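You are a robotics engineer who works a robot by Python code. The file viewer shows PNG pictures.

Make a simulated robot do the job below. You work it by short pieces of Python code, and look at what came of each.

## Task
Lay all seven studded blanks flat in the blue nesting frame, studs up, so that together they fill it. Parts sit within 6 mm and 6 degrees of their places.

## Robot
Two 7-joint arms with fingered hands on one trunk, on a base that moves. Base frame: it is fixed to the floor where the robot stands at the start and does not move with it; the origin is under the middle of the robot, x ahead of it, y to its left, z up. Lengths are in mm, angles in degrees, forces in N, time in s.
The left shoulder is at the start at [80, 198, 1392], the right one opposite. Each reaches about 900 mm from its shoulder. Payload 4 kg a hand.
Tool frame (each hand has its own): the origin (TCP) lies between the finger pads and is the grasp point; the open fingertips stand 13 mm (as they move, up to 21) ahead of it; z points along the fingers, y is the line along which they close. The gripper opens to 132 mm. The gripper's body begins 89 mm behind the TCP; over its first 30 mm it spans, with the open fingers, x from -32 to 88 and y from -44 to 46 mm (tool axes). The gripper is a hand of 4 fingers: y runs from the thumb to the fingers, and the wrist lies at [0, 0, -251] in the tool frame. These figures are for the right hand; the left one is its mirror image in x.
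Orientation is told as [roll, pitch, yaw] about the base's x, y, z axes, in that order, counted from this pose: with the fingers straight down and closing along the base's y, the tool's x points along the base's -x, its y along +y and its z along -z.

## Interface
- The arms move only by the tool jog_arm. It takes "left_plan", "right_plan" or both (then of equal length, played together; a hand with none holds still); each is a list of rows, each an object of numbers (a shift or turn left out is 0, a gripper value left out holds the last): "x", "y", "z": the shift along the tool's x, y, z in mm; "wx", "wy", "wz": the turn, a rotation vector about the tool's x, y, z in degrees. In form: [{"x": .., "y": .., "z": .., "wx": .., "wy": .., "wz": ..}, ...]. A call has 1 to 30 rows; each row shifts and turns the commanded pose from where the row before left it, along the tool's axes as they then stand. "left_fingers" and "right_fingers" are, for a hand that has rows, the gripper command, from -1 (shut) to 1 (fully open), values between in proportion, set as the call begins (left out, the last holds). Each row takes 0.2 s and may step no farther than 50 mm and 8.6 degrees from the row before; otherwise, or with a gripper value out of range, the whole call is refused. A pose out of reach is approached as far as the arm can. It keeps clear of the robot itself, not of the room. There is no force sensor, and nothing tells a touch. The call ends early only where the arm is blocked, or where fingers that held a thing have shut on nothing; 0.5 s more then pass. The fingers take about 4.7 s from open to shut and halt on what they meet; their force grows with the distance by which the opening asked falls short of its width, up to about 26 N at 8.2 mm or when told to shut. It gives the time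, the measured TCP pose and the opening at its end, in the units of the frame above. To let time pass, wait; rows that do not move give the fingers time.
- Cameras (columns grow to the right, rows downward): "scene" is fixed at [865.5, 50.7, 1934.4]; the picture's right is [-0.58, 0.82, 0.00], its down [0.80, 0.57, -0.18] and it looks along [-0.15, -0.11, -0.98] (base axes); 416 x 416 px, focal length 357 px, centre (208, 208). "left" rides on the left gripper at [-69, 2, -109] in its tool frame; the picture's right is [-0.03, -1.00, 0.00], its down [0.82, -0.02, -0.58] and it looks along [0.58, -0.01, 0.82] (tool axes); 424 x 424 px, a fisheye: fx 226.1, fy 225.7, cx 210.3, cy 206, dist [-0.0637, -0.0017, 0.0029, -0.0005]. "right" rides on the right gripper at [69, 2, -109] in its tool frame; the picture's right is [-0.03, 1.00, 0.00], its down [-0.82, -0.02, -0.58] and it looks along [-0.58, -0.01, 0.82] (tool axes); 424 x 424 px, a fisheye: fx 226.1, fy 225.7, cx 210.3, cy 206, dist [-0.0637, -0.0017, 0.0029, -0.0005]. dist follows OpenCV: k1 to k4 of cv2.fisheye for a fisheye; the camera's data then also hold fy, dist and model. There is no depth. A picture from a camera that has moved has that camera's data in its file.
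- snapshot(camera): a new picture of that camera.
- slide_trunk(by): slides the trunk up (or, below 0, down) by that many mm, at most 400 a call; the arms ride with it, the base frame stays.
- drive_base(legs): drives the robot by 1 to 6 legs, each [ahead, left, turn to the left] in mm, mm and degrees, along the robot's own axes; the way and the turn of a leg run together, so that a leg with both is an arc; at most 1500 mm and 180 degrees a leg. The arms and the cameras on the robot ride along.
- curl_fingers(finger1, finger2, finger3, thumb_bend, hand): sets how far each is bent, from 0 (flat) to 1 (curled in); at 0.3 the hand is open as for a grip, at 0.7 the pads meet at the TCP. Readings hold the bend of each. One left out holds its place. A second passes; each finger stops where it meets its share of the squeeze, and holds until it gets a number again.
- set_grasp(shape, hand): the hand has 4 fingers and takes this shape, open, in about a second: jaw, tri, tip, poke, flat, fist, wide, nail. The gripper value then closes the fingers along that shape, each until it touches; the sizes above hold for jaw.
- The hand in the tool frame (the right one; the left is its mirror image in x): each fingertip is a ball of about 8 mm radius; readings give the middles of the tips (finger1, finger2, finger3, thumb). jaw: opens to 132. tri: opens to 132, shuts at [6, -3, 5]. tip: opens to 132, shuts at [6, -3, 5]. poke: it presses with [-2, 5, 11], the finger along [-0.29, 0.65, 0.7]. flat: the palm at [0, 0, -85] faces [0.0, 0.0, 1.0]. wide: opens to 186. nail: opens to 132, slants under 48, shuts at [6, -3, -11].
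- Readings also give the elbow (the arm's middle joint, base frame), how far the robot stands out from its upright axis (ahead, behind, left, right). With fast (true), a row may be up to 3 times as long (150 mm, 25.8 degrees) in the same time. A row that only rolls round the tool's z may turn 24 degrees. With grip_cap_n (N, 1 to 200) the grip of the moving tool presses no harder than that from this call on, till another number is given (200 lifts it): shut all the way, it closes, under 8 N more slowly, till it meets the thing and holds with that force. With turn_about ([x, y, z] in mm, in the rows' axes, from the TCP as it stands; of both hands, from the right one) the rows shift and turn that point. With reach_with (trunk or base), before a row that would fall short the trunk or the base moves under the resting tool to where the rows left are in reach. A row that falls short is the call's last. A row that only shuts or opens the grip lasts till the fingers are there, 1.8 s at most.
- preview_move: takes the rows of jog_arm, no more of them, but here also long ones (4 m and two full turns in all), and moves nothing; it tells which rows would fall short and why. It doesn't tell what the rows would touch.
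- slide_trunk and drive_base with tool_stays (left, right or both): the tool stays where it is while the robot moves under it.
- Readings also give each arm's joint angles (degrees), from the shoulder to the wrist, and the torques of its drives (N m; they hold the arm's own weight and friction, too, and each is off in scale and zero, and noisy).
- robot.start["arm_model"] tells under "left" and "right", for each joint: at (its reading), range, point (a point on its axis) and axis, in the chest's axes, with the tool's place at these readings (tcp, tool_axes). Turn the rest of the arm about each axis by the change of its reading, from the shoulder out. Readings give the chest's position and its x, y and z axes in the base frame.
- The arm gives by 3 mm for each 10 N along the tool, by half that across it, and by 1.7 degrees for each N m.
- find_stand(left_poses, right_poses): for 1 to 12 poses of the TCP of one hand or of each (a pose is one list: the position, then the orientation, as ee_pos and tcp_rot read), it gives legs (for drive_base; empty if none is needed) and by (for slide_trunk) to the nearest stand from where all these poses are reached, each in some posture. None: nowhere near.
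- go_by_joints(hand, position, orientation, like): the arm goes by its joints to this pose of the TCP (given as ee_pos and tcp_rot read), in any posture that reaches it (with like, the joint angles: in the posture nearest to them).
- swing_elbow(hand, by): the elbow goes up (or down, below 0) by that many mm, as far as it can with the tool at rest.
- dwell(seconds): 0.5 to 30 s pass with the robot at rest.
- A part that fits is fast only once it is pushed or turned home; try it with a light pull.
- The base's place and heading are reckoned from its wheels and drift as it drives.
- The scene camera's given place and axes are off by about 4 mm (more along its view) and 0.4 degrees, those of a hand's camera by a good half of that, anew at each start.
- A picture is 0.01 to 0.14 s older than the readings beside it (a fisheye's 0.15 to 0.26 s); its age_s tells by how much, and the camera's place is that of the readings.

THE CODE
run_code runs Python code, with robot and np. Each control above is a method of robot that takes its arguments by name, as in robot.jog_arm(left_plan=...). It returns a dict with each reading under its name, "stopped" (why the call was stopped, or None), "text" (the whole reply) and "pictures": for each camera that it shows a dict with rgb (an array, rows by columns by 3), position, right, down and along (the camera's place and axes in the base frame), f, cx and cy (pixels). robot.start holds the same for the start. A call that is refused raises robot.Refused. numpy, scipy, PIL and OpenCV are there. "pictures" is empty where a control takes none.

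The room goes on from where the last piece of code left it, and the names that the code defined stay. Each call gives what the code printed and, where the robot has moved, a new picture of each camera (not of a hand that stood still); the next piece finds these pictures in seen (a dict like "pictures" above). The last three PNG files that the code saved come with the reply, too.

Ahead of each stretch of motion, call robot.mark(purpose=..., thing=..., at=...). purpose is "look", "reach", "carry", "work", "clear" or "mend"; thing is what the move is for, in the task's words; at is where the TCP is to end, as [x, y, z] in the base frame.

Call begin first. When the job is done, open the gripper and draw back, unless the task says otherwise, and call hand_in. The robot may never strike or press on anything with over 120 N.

Request:
begin()

```text
The code runs in /workdir/runs/start0.
time: 0.0
left_ee_pos: [373.9, 104.8, 986.8]
left_tcp_rot: [0.0, 0.0, -0.1]
left_finger_gap: 132.0
left_shape: jaw
left_bend: [0.3, 0.3, 0.3, 0.3]
left_fingertips: [[-18.3, 73.6, 5.0], [18.2, 73.7, 5.3], [18.3, -74.1, 4.8], [-18.1, -74.7, 4.9]]
left_joint angles: [-17.4, -37.6, 69.7, 84.2, 111.7, 157.5, -140.8]
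left_joint torques: [0.44, 6.85, 11.43, 6.57, 0.02, 0.04, 0.11]
left_elbow: [97.5, 192.3, 1137.8]
right_ee_pos: [406.2, -214.2, 1042.4]
right_tcp_rot: [0.0, 0.1, 0.0]
right_finger_gap: 132.0
right_shape: jaw
right_bend: [0.3, 0.3, 0.3, 0.3]
right_fingertips: [[18.8, 74.5, 5.4], [-17.6, 74.1, 5.0], [-17.9, -73.5, 5.0], [18.2, -73.3, 5.2]]
right_joint angles: [2.9, -41.5, 90.6, 68.9, 105.8, 163.9, 13.0]
right_joint torques: [-0.38, 7.0, 11.1, 6.58, -0.01, -0.02, -0.07]
right_elbow: [121.2, -199.3, 1185.4]
trunk travel left (down, up): [-801.0, 39.0]
robot x, y, heading: [-3.2, 3.5, -0.1]
stands out: [469.0, 275.0, 297.0, 297.0]
chest position: [1.4, -1.0, 1391.0]
chest axes: [[1.0, 0.0, -0.0012], [0.0, 1.0, 0.0002], [0.0012, -0.0002, 1.0]]
at 0 s; pictures: scene, right, left
```

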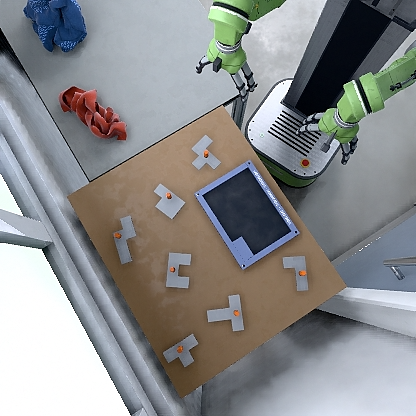

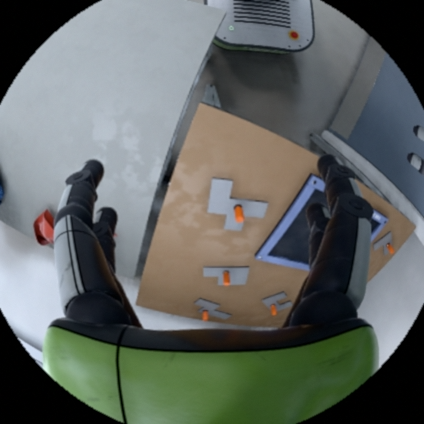

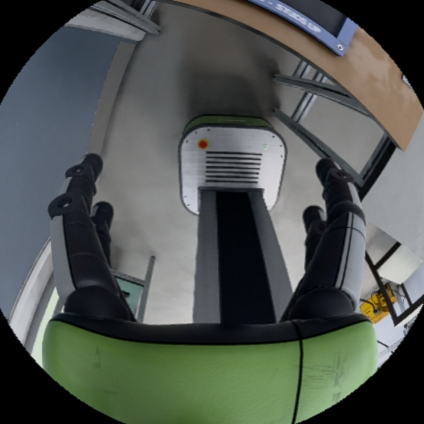

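```python
import cv2, json
from PIL import Image
print(robot.start.keys())
for k,p in robot.start['pictures'].items():
    print(k,{a:b for a,b in p.items() if a!='rgb'}, p['rgb'].shape)
print(robot.start['arm_model'])
P0=robot.start['pictures']
def save(img,name,s=1,crop=None):
    if crop: img=img[crop[1]:crop[3],crop[0]:crop[2]]
    img=cv2.resize(img,None,fx=s,fy=s,interpolation=cv2.INTER_CUBIC)
    Image.fromarray(img).save(name)
save(P0['scene']['rgb'],'s.png',4,(60,100,360,400))
save(P0['right']['rgb'],'r.png',3)
save(P0['left']['rgb'],'l.png',3)
```

```text
dict_keys(['stopped', 'text', 'time', 'left_ee_pos', 'left_tcp_rot', 'left_finger_gap', 'left_shape', 'left_bend', 'left_fingertips', 'left_joint angles', 'left_joint torques', 'left_elbow', 'right_ee_pos', 'right_tcp_rot', 'right_finger_gap', 'right_shape', 'right_bend', 'right_fingertips', 'right_joint angles', 'right_joint torques', 'right_elbow', 'trunk travel left (down, up)', 'robot x, y, heading', 'stands out', 'chest position', 'chest axes', 'pictures', 'arm_model'])
scene {'position': array([ 865.5,   50.7, 1934.4]), 'right': array([-0.5789,  0.8154,  0.    ]), 'down': array([ 0.8014,  0.569 , -0.1844]), 'along': array([-0.1503, -0.1067, -0.9829]), 'f': 357.1, 'cx': 208.0, 'cy': 208.0, 'age_s': 0.049} (416, 416, 3)
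right {'position': array([ 337.7, -213.2, 1151.2]), 'right': array([ 2.370e-02,  9.997e-01, -3.000e-04]), 'down': array([ 0.8171, -0.0192,  0.5763]), 'along': array([ 0.5761, -0.0138, -0.8172]), 'f': 226.1, 'cx': 210.3, 'cy': 206.0, 'fy': 225.7, 'dist': array([-0.0637, -0.0017,  0.0029, -0.0005]), 'model': 'fisheye', 'age_s': 0.171} (424, 424, 3)
left {'position': array([ 443.8,  108.7, 1095.6]), 'right': array([ 2.520e-02, -9.997e-01, -3.000e-04]), 'down': array([-0.8147, -0.0207,  0.5796]), 'along': array([-0.5794, -0.0145, -0.8149]), 'f': 226.1, 'cx': 210.3, 'cy': 206.0, 'fy': 225.7, 'dist': array([-0.0637, -0.0017,  0.0029, -0.0005]), 'model': 'fisheye', 'age_s': 0.189} (424, 424, 3)
{'left': {'at': [-17.41, -37.55, 69.67, 84.16, 111.74, 157.46, -140.85], 'range': [[-107.0, 107.0], [-66.0, 124.0], [-26.0, 95.0], [2.0, 147.0], [-164.0, 164.0], [-164.0, 164.0], [-172.0, 172.0]], 'point': [[78.3, 197.8, 100.2], [78.4, 197.8, 0.2], [-19.1, 228.4, -133.1], [95.3, 192.5, -256.0], [194.1, 161.6, -245.0], [371.5, 105.9, -152.9], [371.6, 105.9, -222.9]], 'axis': [[-0.0012, 0.0002, 1.0], [-0.2992, -0.9542, -0.0002], [-0.2992, -0.9542, -0.0002], [-0.2992, -0.9542, -0.0002], [-0.8551, 0.2682, -0.4438], [-0.6724, 0.5468, 0.4989], [-0.0015, 0.0005, 1.0]], 'slides': [False, False, False, False, False, False, False], 'tcp': [371.9, 105.8, -404.2], 'tool_axes': [[-1.0, -0.0002, -0.0015], [-0.0002, 1.0, -0.0005], [0.0015, -0.0005, -1.0]]}, 'right': {'at': [2.87, -41.5, 90.6, 68.94, 105.82, 163.87, 12.95], 'range': [[-107.0, 107.0], [-66.0, 124.0], [-26.0, 95.0], [2.0, 147.0], [-164.0, 164.0], [-164.0, 164.0], [-172.0, 172.0]], 'point': [[78.3, -197.3, 100.3], [78.4, -197.3, 0.3], [-32.6, -191.7, -125.7], [117.8, -199.3, -208.2], [220.8, -204.4, -194.0], [403.6, -213.6, -96.2], [403.7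, -213.6, -166.2]], 'axis': [[0.0012, -0.0002, -1.0], [-0.05, -0.9987, 0.0001], [-0.05, -0.9987, 0.0001], [-0.05, -0.9987, 0.0001], [0.881, -0.0441, 0.4711], [0.8445, 0.194, -0.4993], [0.0011, -0.0002, -1.0]], 'slides': [False, False, False, False, False, False, False], 'tcp': [403.9, -213.6, -347.6], 'tool_axes': [[-1.0, 0.0, -0.0011], [0.0, 1.0, -0.0002], [0.0011, -0.0002, -1.0]]}}
at 0 s; pictures: s.png, r.png, l.png
```

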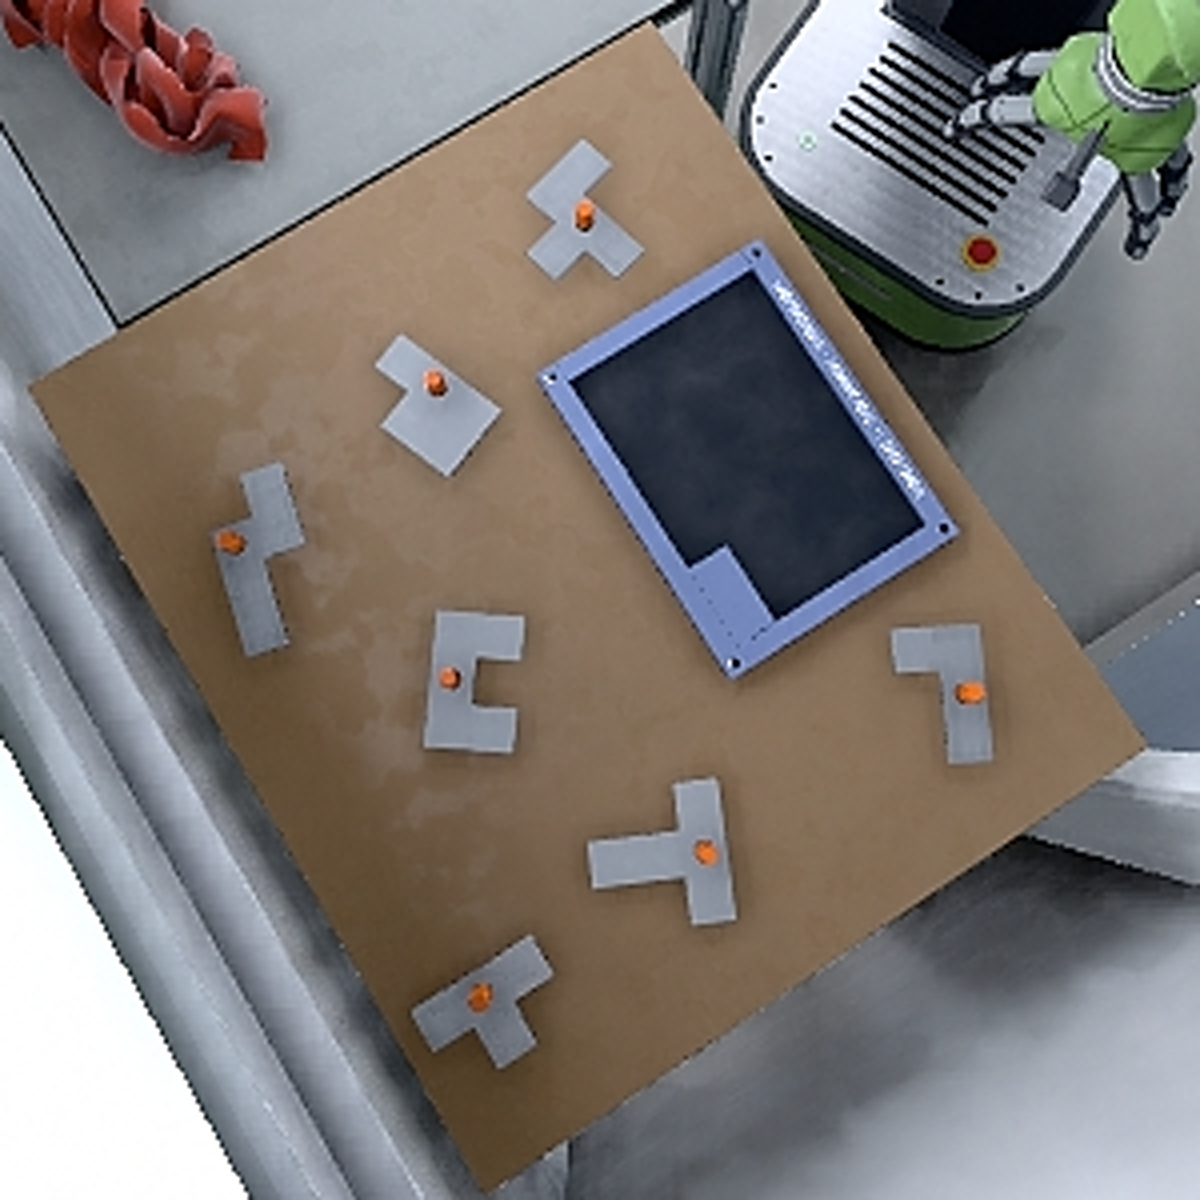

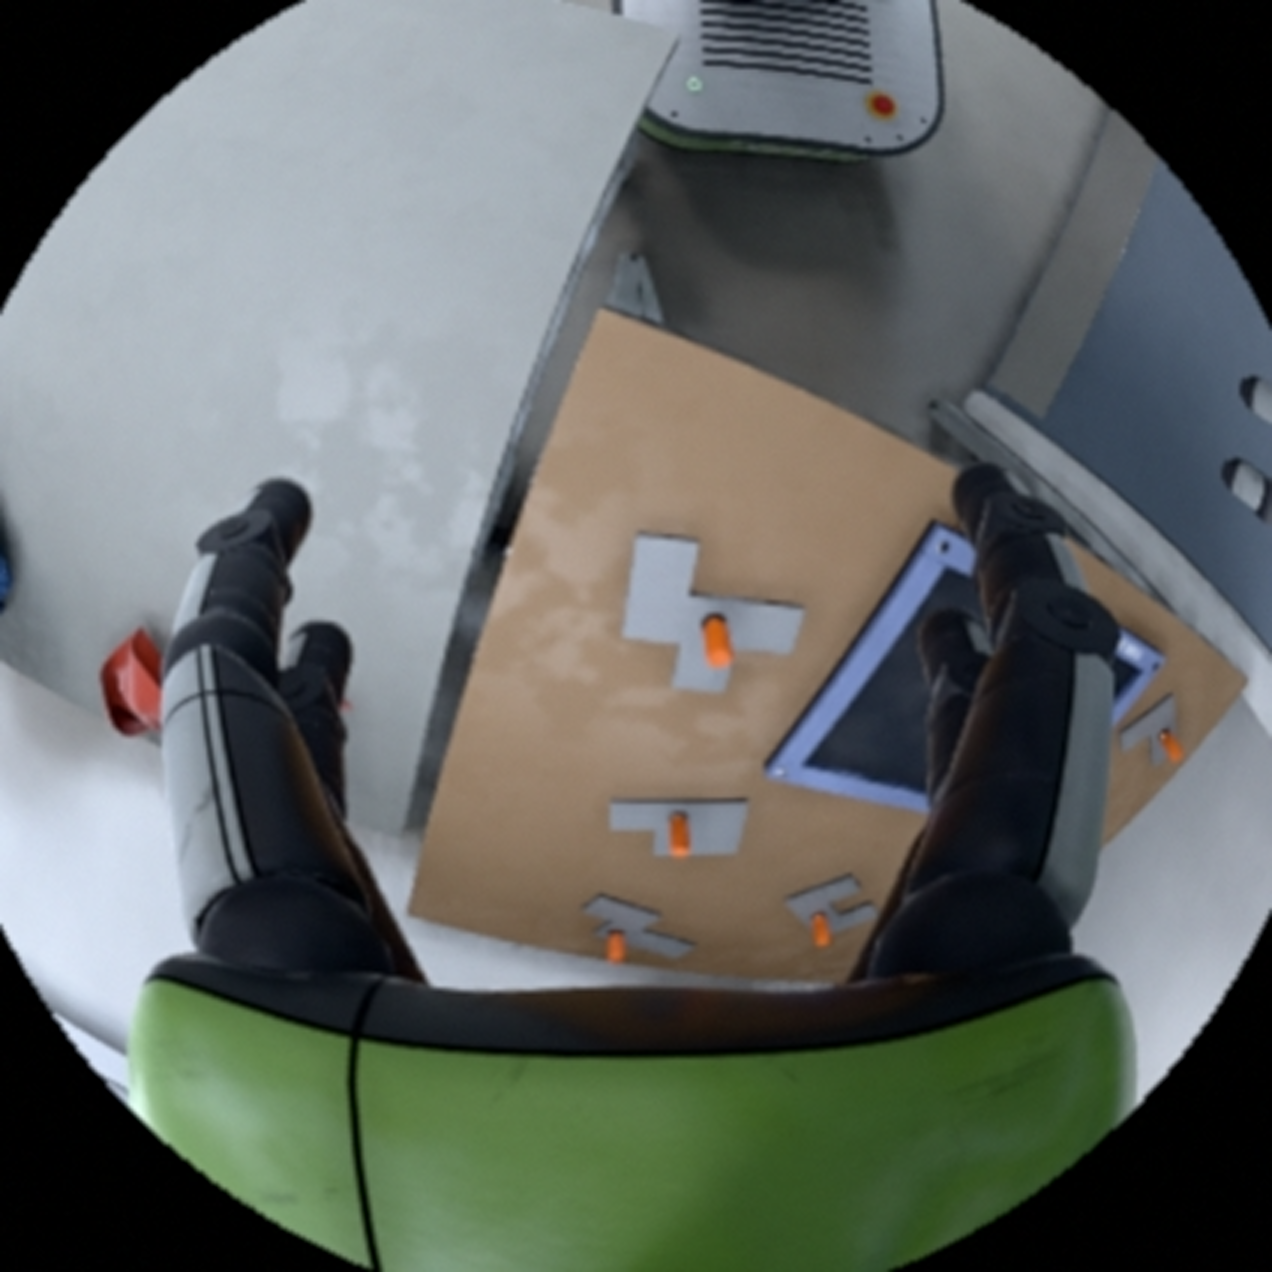

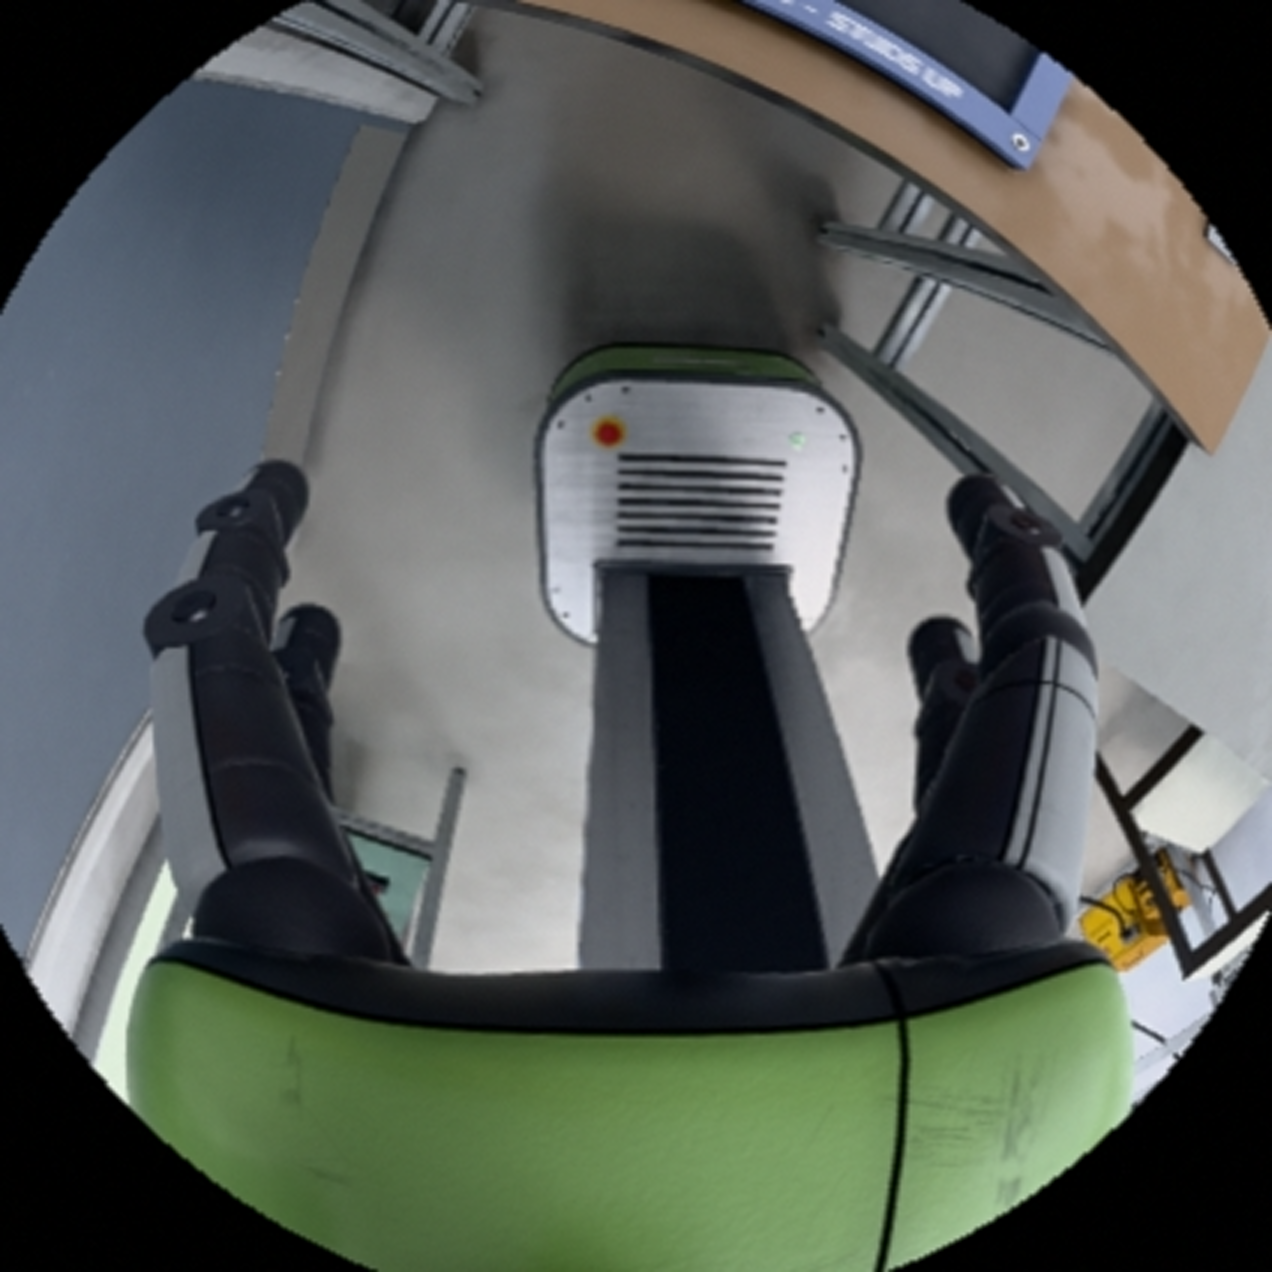

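```python
def ray(p,u,v):
    if p.get('model')=='fisheye':
        K=np.array([[p['f'],0,p['cx']],[0,p['fy'],p['cy']],[0,0,1.]])
        x=(u-p['cx'])/p['f']; y=(v-p['cy'])/p['fy']
        td=np.hypot(x,y); th=td
        k=p['dist']
        for i in range(20):
            fv=th*(1+k[0]*th**2+k[1]*th**4+k[2]*th**6+k[3]*th**8)-td
            df=1+3*k[0]*th**2+5*k[1]*th**4+7*k[2]*th**6+9*k[3]*th**8
            th-=fv/df
        s=np.sin(th)/max(td,1e-9)
        d=x*s*p['right']+y*s*p['down']+np.cos(th)*p['along']
    else:
        d=(u-p['cx'])/p['f']*p['right']+(v-p['cy'])/p['f']*p['down']+p['along']
    return np.array(p['position'],float), d/np.linalg.norm(d)
def proj(p,X):
    X=np.asarray(X,float)-p['position']
    x=X@p['right'];y=X@p['down'];z=X@p['along']
    if p.get('model')=='fisheye':
        r=np.hypot(x,y); th=np.arctan2(r,z);k=p['dist']
        td=th*(1+k[0]*th**2+k[1]*th**4+k[2]*th**6+k[3]*th**8)
        s=td/np.maximum(r,1e-9)
        return np.stack([p['cx']+p['f']*x*s,p['cy']+p['fy']*y*s],-1)
    return np.stack([p['cx']+p['f']*x/z,p['cy']+p['f']*y/z],-1)
def onz(p,u,v,z):
    o,d=ray(p,u,v); return o+d*(z-o[2])/d[2]
def tri(rs):
    A=np.zeros((3,3));b=np.zeros(3)
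    for o,d in rs:
        M=np.eye(3)-np.outer(d,d);A+=M;b+=M@o
    X=np.linalg.solve(A,b)
    return X,[round(float(np.linalg.norm(np.cross(X-o,d))),1) for o,d in rs]
S=P0['scene'];Rr=P0['right'];Ll=P0['left']
def sc(u,v): return ((u+.5)/4-.5+60,(v+.5)/4-.5+100)
def hc(u,v): return ((u+.5)/3-.5,(v+.5)/3-.5)
pairs={'tabl c':((650,22),(603,308)),'tabl c2':((28,386),(408,914)),'tabl c3':((1146,745),(1248,681)),'frame1':((758,239),(934,521)),'frame2':((537,376),(765,767)),
'F1':((584,139),(637,535)),'F2':((612,164),(698,541)),'F3':((527,194),(623,638)),'F4':((644,250),(804,608)),'F5':((616,279),(794,653)),'F6':((554,281),(724,692)),'F7':((527,254),(674,688)),'Fstud':((584,209),(719,657)),'Pstud':((435,379),(681,851)),
'P1':((402,334),(611,802)),'P2':((501,410),(748,801)),'P3':((448,476),(738,853))}
for k,(a,b) in pairs.items():
    print(k,*tri([ray(S,*sc(*a)),ray(Rr,*hc(*b))]))
print(tri([ray(S,*sc(756,253)),ray(Rr,*hc(945,546)),ray(Ll,*hc(1021,143))]))
print(tri([ray(S,*sc(650,22)),ray(Rr,*hc(603,308)),ray(Ll,*hc(1213,455))]))
ims=[robot.snapshot(camera='scene') for i in range(3)]
print(ims[0].keys(), ims[0]['text'])
a=[i['pictures']['scene']['rgb'].astype(float) for i in ims]
print(np.std(a[0]-a[1]),np.std(a[0]-S['rgb']))
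```

```text
tabl c [ 385.73385463 -229.87487757  831.91800652] [2.2, 2.2]
tabl c2 [ 924.56099451 -454.92430907  831.53594476] [0.6, 0.6]
tabl c3 [652.08988074 407.54230205 835.11250002] [1.1, 1.1]
frame1 [493.38746787 -51.57842351 842.85417213] [0.8, 0.8]
frame2 [ 685.96210303 -130.05836713  839.31707962] [1.0, 1.0]
F1 [ 504.19425038 -214.87483164  839.29299994] [0.3, 0.3]
F2 [ 508.41568187 -183.44386711  839.57701044] [0.9, 0.9]
F3 [ 569.50038397 -224.37060705  841.34249823] [0.6, 0.6]
F4 [ 552.61709932 -120.85388162  839.25016681] [0.9, 0.9]
F5 [ 585.05872035 -124.10665237  840.01412664] [2.0, 2.0]
F6 [ 615.07010254 -164.12036459  838.82666993] [1.3, 1.3]
F7 [ 609.74303195 -194.92851901  839.7359934 ] [0.9, 0.9]
Fstud [ 561.52736028 -173.13602148  870.83265886] [0.9, 0.9]
Pstud [ 738.42726918 -187.75607686  871.26619678] [0.0, 0.0]
P1 [ 720.27165518 -237.77953314  838.43946188] [0.3, 0.3]
P2 [ 724.37922632 -137.68791956  838.09795773] [0.6, 0.6]
P3 [ 790.4838219  -139.59573208  839.84774019] [1.1, 1.1]
(array([505.02589696, -44.84443416, 848.05693426]), [2.0, 1.5, 1.6])
(array([ 384.78574425, -229.75286487,  833.0598273 ]), [2.8, 2.0, 2.0])
dict_keys(['stopped', 'text', 'taken', 'pictures']) taken
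1.1035822453535011 1.1366590619097892
at 0 s; pictures: none, as the robot has not moved
```

```python
a=[robot.snapshot(camera='scene')['pictures']['scene']['rgb'].astype(float) for i in range(8)]
Sm=dict(S); Sm['rgb']=np.mean(a,0).astype(np.float32)
def ortho(p,z,c,half,res=1.0,ang=0):
    # image: right = -y , up = +x (robot's view from above), rotated by ang
    hx,hy=(half,half) if np.isscalar(half) else half
    u=np.arange(-hx,hx,res);v=np.arange(-hy,hy,res)
    U,V=np.meshgrid(u,v)
    a=np.radians(ang); ex=np.array([np.cos(a),np.sin(a)]);ey=np.array([-np.sin(a),np.cos(a)])
    X=np.stack([c[0]-V*ex[0]-U*ey[0],c[1]-V*ex[1]-U*ey[1],np.full_like(U,z,dtype=float)],-1)
    uv=proj(p,X).astype(np.float32)
    img=cv2.remap(np.asarray(p['rgb'],np.float32),uv[...,0],uv[...,1],cv2.INTER_CUBIC)
    def tw(i,j):
        U=-hx+i*res;V=-hy+j*res
        return np.array(c[:2])-V*ex-U*ey
    def ti(xy):
        d=np.asarray(xy)[...,:2]-np.array(c[:2])
        return np.stack([(-(d@ey)+hx)/res,(-(d@ex)+hy)/res],-1)
    return np.clip(img,0,255).astype(np.uint8),tw,ti
o,tw,ti=ortho(Sm,839,(780,-20),450,0.7)
Image.fromarray(o).save('o.png')
```

```text
at 0 s; pictures: o.png
```

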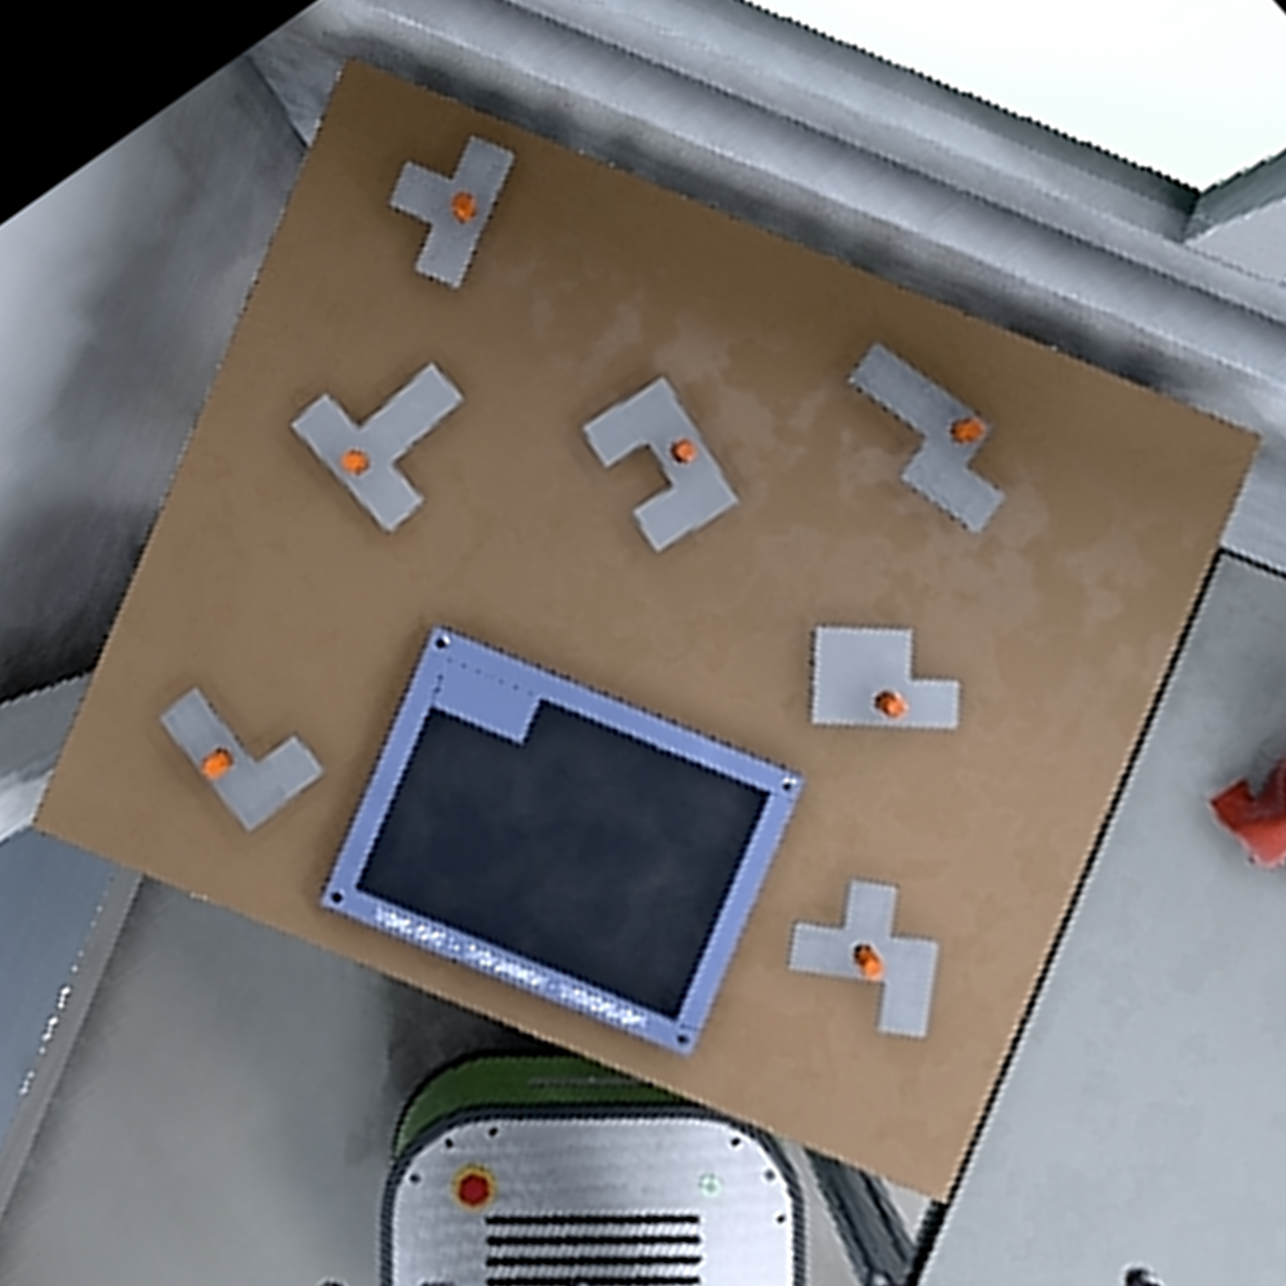

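```python
# cells relative to the stud cell
PC={'P':[(-1,0),(0,0),(1,0),(-1,1),(0,1)],
'F':[(-1,0),(0,0),(1,0),(0,1),(1,-1)],
'L':[(-1,0),(0,0),(1,0),(1,1)],
'T5':[(-1,0),(0,0),(1,0),(0,1),(0,2)],
'T4':[(-1,0),(0,0),(1,0),(0,1)],
'U':[(-1,0),(0,0),(1,0),(-1,1),(1,1)],
'N':[(-2,0),(-1,0),(0,0),(0,-1),(1,-1)]}
free={(c,r) for c in range(7) for r in range(5)}-{(0,4),(1,4)}
def rot(c,k):
    x,y=c
    for i in range(k): x,y=-y,x
    return x,y
sols=[]
def solve(fr,left,cur):
    if not left: sols.append(dict(cur));return
    t=min(fr)
    for n in left:
        for k in range(4):
            cs=[rot(c,k) for c in PC[n]];m=min(cs)
            o=(t[0]-m[0],t[1]-m[1]);s={(c[0]+o[0],c[1]+o[1]) for c in cs}
            if s<=fr: solve(fr-s,[l for l in left if l!=n],cur+[(n,(o,k))])
solve(free,list(PC),[])
for s in sols:
    print(s);g=[['..']*7 for r in range(5)]
    for n,(o,k) in s.items():
        for c in PC[n]:
            d=rot(c,k);g[d[1]+o[1]][d[0]+o[0]]=(n+('*' if c==(0,0) else '')).ljust(3)
    for r in g[::-1]:print(' '.join(x.ljust(3) for x in r))
def outline(cells,pitch,inset):
    E={}
    cs=set(cells)
    for x,y in cs:
        if (x,y-1) not in cs:E[(x-.5,y-.5)]=(x+.5,y-.5)
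        if (x+1,y) not in cs:E[(x+.5,y-.5)]=(x+.5,y+.5)
        if (x,y+1) not in cs:E[(x+.5,y+.5)]=(x-.5,y+.5)
        if (x-1,y) not in cs:E[(x-.5,y+.5)]=(x-.5,y-.5)
    s=min(E);pts=[s];p=E[s]
    while p!=s:pts.append(p);p=E[p]
    pts=np.array(pts);out=[]
    for i in range(len(pts)):
        a=pts[i]-pts[i-1];b=pts[(i+1)%len(pts)]-pts[i]
        if abs(a@b)<.5:
            out.append(pts[i]*pitch+inset*(np.array([-a[1],a[0]])+np.array([-b[1],b[0]])))
    return np.array(out)
def R2(a):
    a=np.radians(a);return np.array([[np.cos(a),-np.sin(a)],[np.sin(a),np.cos(a)]])
# initial poses: stud cell centre, angle of local +col in base frame
def ang(p,q):
    d=tw(*q)-tw(*p);return np.degrees(np.arctan2(d[1],d[0]))
init={'P':(*tw(886,702),ang((812,723),(958,728))),'F':(*tw(864,956),ang((793,922),(938,942))),
'L':(*tw(222,759),ang((161,718),(251,830))),'T5':(*tw(358,462),ang((292,425),(390,532))),
'T4':(*tw(465,211),ang((458,288),(515,152))),'U':(*tw(681,450),ang((738,500),(664,376))),'N':(*tw(959,434),ang((877,342),(990,429)))}
print(init)
o2=o.copy()
for n,(x,y,a) in init.items():
    pts=outline(PC[n],34.3,0.7)@R2(a).T+[x,y]
    cv2.polylines(o2,[np.round(ti(pts)*16).astype(np.int32)],True,(0,255,0),1,cv2.LINE_AA,4)
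Image.fromarray(o2).save('o.png')
print([tw(*q) for q in [(357,888),(677,1018),(770,794),(33,825),(947,1203),(1260,435),(347,58)]],ang((357,888),(677,1018)))
```

```text
{'U': ((0, 1), 3), 'T5': ((2, 3), 1), 'N': ((2, 0), 2), 'F': ((4, 1), 0), 'T4': ((3, 3), 3), 'P': ((5, 4), 2), 'L': ((6, 1), 1)}
..  ..  T5  T4  P   P*  P  
T5  T5  T5* T4* T4  P   P  
U   U   T5  T4  F   L   L  
U*  N   N   F   F*  F   L* 
U   U   N*  N   N   F   L  
{'P': (np.float64(738.6), np.float64(-190.19999999999993), np.float64(-91.96141766777033)), 'F': (np.float64(560.8000000000001), np.float64(-174.79999999999995), np.float64(-97.85331330197822)), 'L': (np.float64(698.7), np.float64(274.6), np.float64(-141.2156358997027)), 'T5': (np.float64(906.6), np.float64(179.4), np.float64(-137.5138102361777)), 'T4': (np.float64(1082.3), np.float64(104.5), np.float64(-22.739417783430053)), 'U': (np.float64(915.0), np.float64(-46.69999999999999), np.float64(30.827662299868084)), 'N': (np.float64(926.2), np.float64(-241.29999999999995), np.float64(-127.59308787150475))}
Traceback (most recent call last):
  File "code4", line 56, in <module>
    o2=o.copy()
       ^^^^^^
AttributeError: 'tuple' object has no attribute 'copy'
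at 0 s; pictures: none, as the robot has not moved
```

```python
SOL=sols[0]
O,tw,ti=ortho(Sm,839,(780,-20),450,0.7)
print([tw(*q) for q in [(357,888),(677,1018),(770,794),(33,825),(947,1203),(1260,435),(347,58)]],ang((357,888),(677,1018)))
print('estop',tri([ray(S,*sc(981,251)),ray(Rr,*hc(882,104)),ray(Ll,*hc(608,432))]))
TA=-22.3
def tb(X): return np.round(R2(-TA)@np.asarray(X)[:2],0)
for nm,q in {'legR':(825,235),'legL':(480,97),'greyleg':(825,330),'wall1':(415,125),'wall2':(310,460)}.items():
    X=onz(Ll,*hc(*q),0);print(nm,X.round(),tb(X))
for q in [(537,480),(860,480),(700,378),(560,400),(835,400),(597,568),(790,570)]:
    X=onz(Ll,*hc(*q),280);print(q,X.round())
for n,v in init.items():print(n,tb(v))
print([tb(tw(*q)) for q in [(357,888),(677,1018),(770,794),(33,825),(947,1203),(1260,435),(347,58)]])
o1,_,_=ortho(Ll,0,(200,0),900,1.5);Image.fromarray(o1).save('o.png')
o1,_,_=ortho(Rr,0,(200,0),900,1.5);Image.fromarray(o1).save('o2.png')
save(Rr['rgb'],'r.png',10,(190,165,300,330))
```

```text
[array([608.4, 180.1]), array([517.4, -43.9]), array([ 674.2, -109. ]), array([652.5, 406.9]), array([ 387.9, -232.9]), array([ 925.5, -452. ]), array([1189.4,  187.1])] -112.10944834375168
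estop (array([138.04825122, 129.33126111, 234.17229906]), [4.7, 1.2, 3.8])
legR [ 431. -202.    0.] [475. -23.]
legL [662. 352.   0.] [479. 577.]
greyleg [ 262. -216.    0.] [ 324. -100.]
wall1 [625. 460.   0.] [404. 662.]
wall2 [ 18. 705.   0.] [-251.  659.]
(537, 480) [ 86. 225. 280.]
(860, 480) [ 105. -211.  280.]
(700, 378) [231.  20. 280.]
(560, 400) [197. 192. 280.]
(835, 400) [ 216. -157.  280.]
(597, 568) [-49. 145. 280.]
(790, 570) [ -44. -131.  280.]
P [756. 104.]
F [585.  51.]
L [542. 519.]
T5 [771. 510.]
T4 [962. 507.]
U [864. 304.]
N [948. 128.]
[array([495., 397.]), array([495., 156.]), array([665., 155.]), array([449., 624.]), array([447., -68.]), array([1028.,  -67.]), array([1029.,  624.])]
at 0 s; pictures: o.png, o2.png, r.png
```

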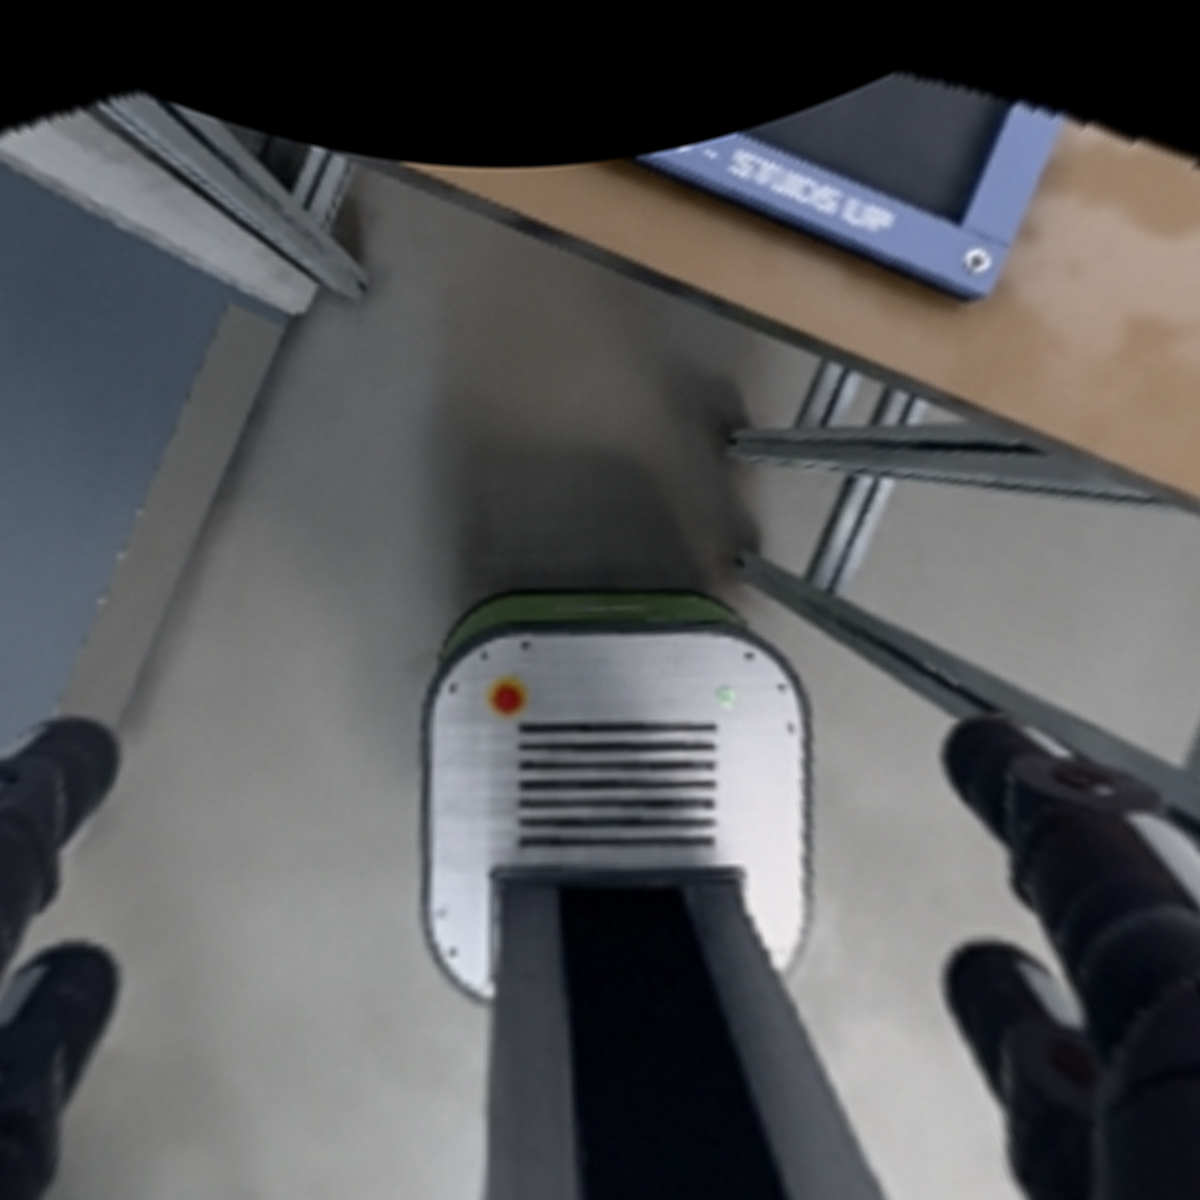

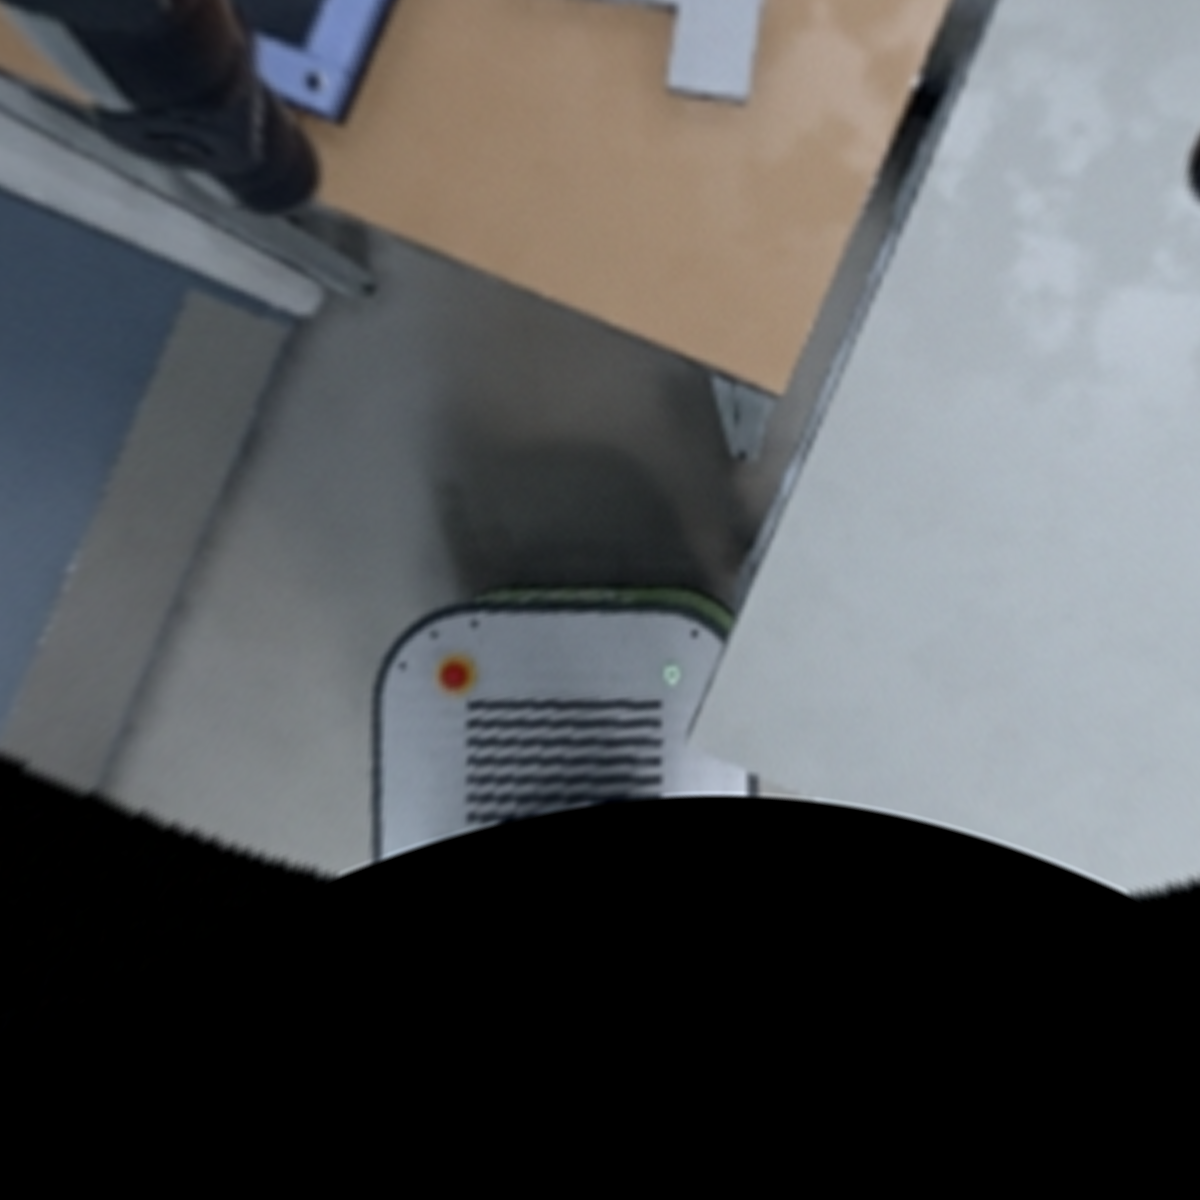

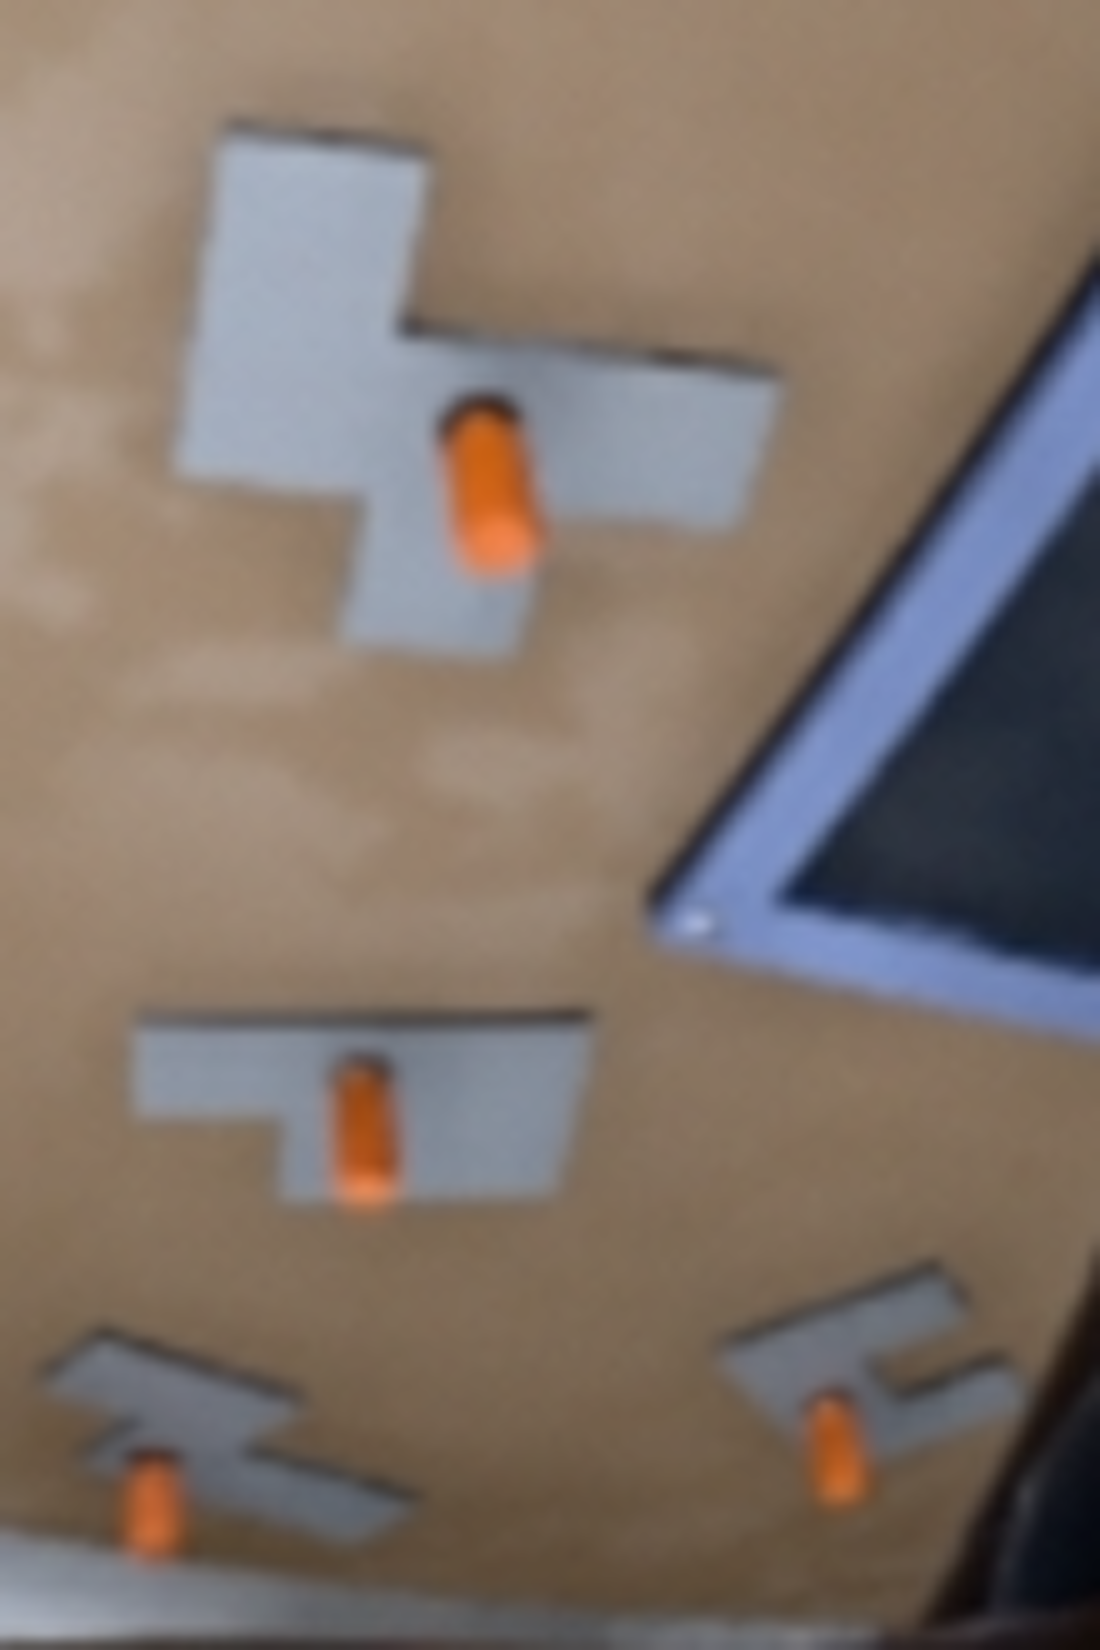

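```python
from scipy.spatial.transform import Rotation as Rot
from scipy.optimize import least_squares
AM=robot.start['arm_model']
R0=np.diag([-1.,1,-1])
def Rtool(rpy): return Rot.from_euler('xyz',rpy,degrees=True).as_matrix()@R0
def rod(a,t):
    K=np.array([[0,-a[2],a[1]],[a[2],0,-a[0]],[-a[1],a[0],0]]);return np.eye(3)+np.sin(t)*K+(1-np.cos(t))*K@K
def fk(h,q,full=False):
    m=AM[h];R=np.eye(3);t=np.zeros(3);pts=[]
    for i in range(7):
        a=np.array(m['axis'][i]);a/=np.linalg.norm(a);p=np.array(m['point'][i])
        pts.append(R@p+t)
        Ri=rod(a,np.radians(q[i]-m['at'][i]));ti_=p-Ri@p
        t=R@ti_+t;R=R@Ri
    out=(R@np.array(m['tcp'])+t,R@np.array(m['tool_axes']).T)
    return out+(np.array(pts),) if full else out
def ik(h,p,R,q0=None):
    m=AM[h];rg=np.array(m['range']);q0=np.array(m['at'] if q0 is None else q0,float)
    mid=rg.mean(1);hw=(rg[:,1]-rg[:,0])/2
    def f(q):
        a,b=fk(h,q);return np.r_[a-p,Rot.from_matrix(b@R.T).as_rotvec()*300,0.3*((q-mid)/hw)**3]
    r=least_squares(f,np.clip(q0,rg[:,0]+2.1,rg[:,1]-2.1),bounds=(rg[:,0]+2,rg[:,1]-2),max_nfev=60)
    return r.x,np.linalg.norm(r.fun[:6])
for dz in [0,-100,-180,-260]:
    print('trunk',dz)
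    for r in [120,180,240,300,400,500,560,590,620,650]:
        q,e=ik('right',np.array([78+r,-197,860-1391-dz]),Rtool([0,0,0]))
        print(r,q.round(),round(e,1),'elbow z',(fk('right',q,True)[2][2:5]+[0,0,1391+dz]).round()[:,[0,2]].tolist())
```

```text
trunk 0
120 [ -0. -47.  13. 130. 140. 118.  51.] 0.0 elbow z [[-45.0, 1277.0], [-109.0, 1118.0], [-9.0, 1091.0]]
180 [ -0. -39.  20. 120. 136. 126.  46.] 0.0 elbow z [[-27.0, 1260.0], [-49.0, 1090.0], [54.0, 1073.0]]
240 [ -0. -33.  29. 106. 134. 129.  44.] 0.0 elbow z [[-12.0, 1250.0], [12.0, 1080.0], [115.0, 1066.0]]
300 [ -0. -23.  31.  95. 133. 130.  43.] 0.0 elbow z [[13.0, 1237.0], [73.0, 1076.0], [176.0, 1063.0]]
400 [ -0.  -6.  34.  72. 136. 125.  46.] 0.0 elbow z [[60.0, 1224.0], [171.0, 1093.0], [274.0, 1075.0]]
500 [ -0.  23.  13.  59. 141. 117.  51.] 0.0 elbow z [[144.0, 1237.0], [271.0, 1121.0], [371.0, 1094.0]]
560 [ -0.  42.   4.  38. 148. 102.  58.] 0.0 elbow z [[192.0, 1267.0], [338.0, 1177.0], [431.0, 1131.0]]
590 [ -0.  64. -12.  19. 156.  84.  66.] 4.5 elbow z [[230.0, 1319.0], [385.0, 1245.0], [466.0, 1180.0]]
620 [ -0.  65. -12.  19. 157.  82.  67.] 26.3 elbow z [[231.0, 1321.0], [387.0, 1249.0], [468.0, 1184.0]]
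650 [ -0.  66. -12.  19. 157.  79.  67.] 48.3 elbow z [[232.0, 1322.0], [388.0, 1252.0], [471.0, 1188.0]]
trunk -100
120 [ -0. -58.  33. 136. 122. 145.  32.] 0.0 elbow z [[-63.0, 1201.0], [-99.0, 1033.0], [5.0, 1035.0]]
180 [ -0. -53.  47. 120. 117. 152.  27.] 0.0 elbow z [[-55.0, 1189.0], [-35.0, 1019.0], [69.0, 1026.0]]
240 [ -0. -48.  60. 102. 118. 150.  28.] 0.0 elbow z [[-46.0, 1178.0], [24.0, 1022.0], [128.0, 1028.0]]
300 [ -0. -39.  67.  84. 121. 147.  31.] 0.0 elbow z [[-28.0, 1161.0], [82.0, 1030.0], [186.0, 1033.0]]
400 [ -0. -18.  68.  59. 127. 139.  37.] 0.0 elbow z [[26.0, 1132.0], [177.0, 1050.0], [281.0, 1046.0]]
500 [ -0.  10.  51.  42. 133. 130.  43.] 0.0 elbow z [[108.0, 1126.0], [273.0, 1077.0], [376.0, 1064.0]]
560 [ -0.  33.  24.  44. 136. 126.  46.] 0.0 elbow z [[171.0, 1151.0], [331.0, 1090.0], [434.0, 1073.0]]
590 [ -0.  47.   8.  41. 140. 119.  50.] 0.0 elbow z [[202.0, 1177.0], [361.0, 1112.0], [462.0, 1088.0]]
620 [ -0.  67.  -6.  24. 148. 102.  58.] 0.0 elbow z [[233.0, 1227.0], [398.0, 1176.0], [491.0, 1131.0]]
650 [ -0.  74. -12.  19. 152.  94.  62.] 21.1 elbow z [[240.0, 1246.0], [405.0, 1199.0], [496.0, 1148.0]]
trunk -180
120 [ -0. -64.  43. 142. 108. 162.  18.] 24.7 elbow z [[-73.0, 1137.0], [-100.0, 968.0], [2.0, 987.0]]
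180 [ -0. -64.  66. 119. 108. 162.  18.] 23.0 elbow z [[-73.0, 1137.0], [-32.0, 971.0], [71.0, 989.0]]
240 [ -0. -64.  89.  93. 108. 162.  18.] 1.3 elbow z [[-73.0, 1137.0], [31.0, 1001.0], [134.0, 1014.0]]
300 [ -0. -49.  92.  75. 108. 162.  18.] 0.0 elbow z [[-49.0, 1102.0], [91.0, 1002.0], [194.0, 1015.0]]
400 [ -0. -20.  82.  53. 112. 157.  22.] 0.0 elbow z [[22.0, 1053.0], [188.0, 1009.0], [292.0, 1020.0]]
500 [ -0.  10.  66.  34. 124. 142.  34.] 0.0 elbow z [[107.0, 1046.0], [279.0, 1041.0], [383.0, 1040.0]]
560 [ -0.  31.  43.  34. 128. 137.  38.] 0.0 elbow z [[165.0, 1067.0], [336.0, 1054.0], [440.0, 1049.0]]
590 [ -0.  44.  24.  37. 130. 134.  40.] 0.0 elbow z [[195.0, 1091.0], [365.0, 1062.0], [468.0, 1055.0]]
620 [ -0.  60.   5.  36. 136. 126.  46.] 0.0 elbow z [[224.0, 1127.0], [391.0, 1090.0], [494.0, 1072.0]]
650 [ -0.  81. -12.  19. 147. 105.  57.] 7.9 elbow z [[244.0, 1186.0], [414.0, 1159.0], [510.0, 1120.0]]
trunk -260
120 [ -0. -64.  46. 145. 108. 162.  18.] 84.8 elbow z [[-73.0, 1057.0], [-90.0, 887.0], [9.0, 916.0]]
180 [ -0. -64.  63. 129. 108. 162.  18.] 80.9 elbow z [[-73.0, 1057.0], [-39.0, 889.0], [60.0, 921.0]]
240 [ -0. -64.  93.  95. 108. 162.  18.] 58.0 elbow z [[-73.0, 1057.0], [41.0, 928.0], [142.0, 953.0]]
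300 [ -0. -55.  93.  87. 108. 162.  18.] 55.1 elbow z [[-59.0, 1034.0], [74.0, 925.0], [175.0, 951.0]]
400 [ -0. -17.  93.  45. 108. 162.  18.] 31.9 elbow z [[29.0, 971.0], [201.0, 965.0], [303.0, 983.0]]
500 [ -0.  15.  77.  24. 113. 156.  23.] 0.0 elbow z [[121.0, 969.0], [288.0, 1010.0], [391.0, 1021.0]]
560 [ -0.  35.  54.  24. 119. 149.  29.] 0.0 elbow z [[174.0, 993.0], [343.0, 1026.0], [447.0, 1030.0]]
590 [ -0.  46.  38.  27. 122. 145.  32.] 0.0 elbow z [[200.0, 1015.0], [371.0, 1034.0], [475.0, 1036.0]]
620 [ -0.  61.  15.  32. 126. 140.  36.] 0.0 elbow z [[226.0, 1051.0], [398.0, 1047.0], [502.0, 1044.0]]
650 [ -0.  88. -12.  19. 141. 116.  51.] 2.2 elbow z [[246.0, 1126.0], [418.0, 1121.0], [518.0, 1093.0]]
at 0 s; pictures: none, as the robot has not moved
```

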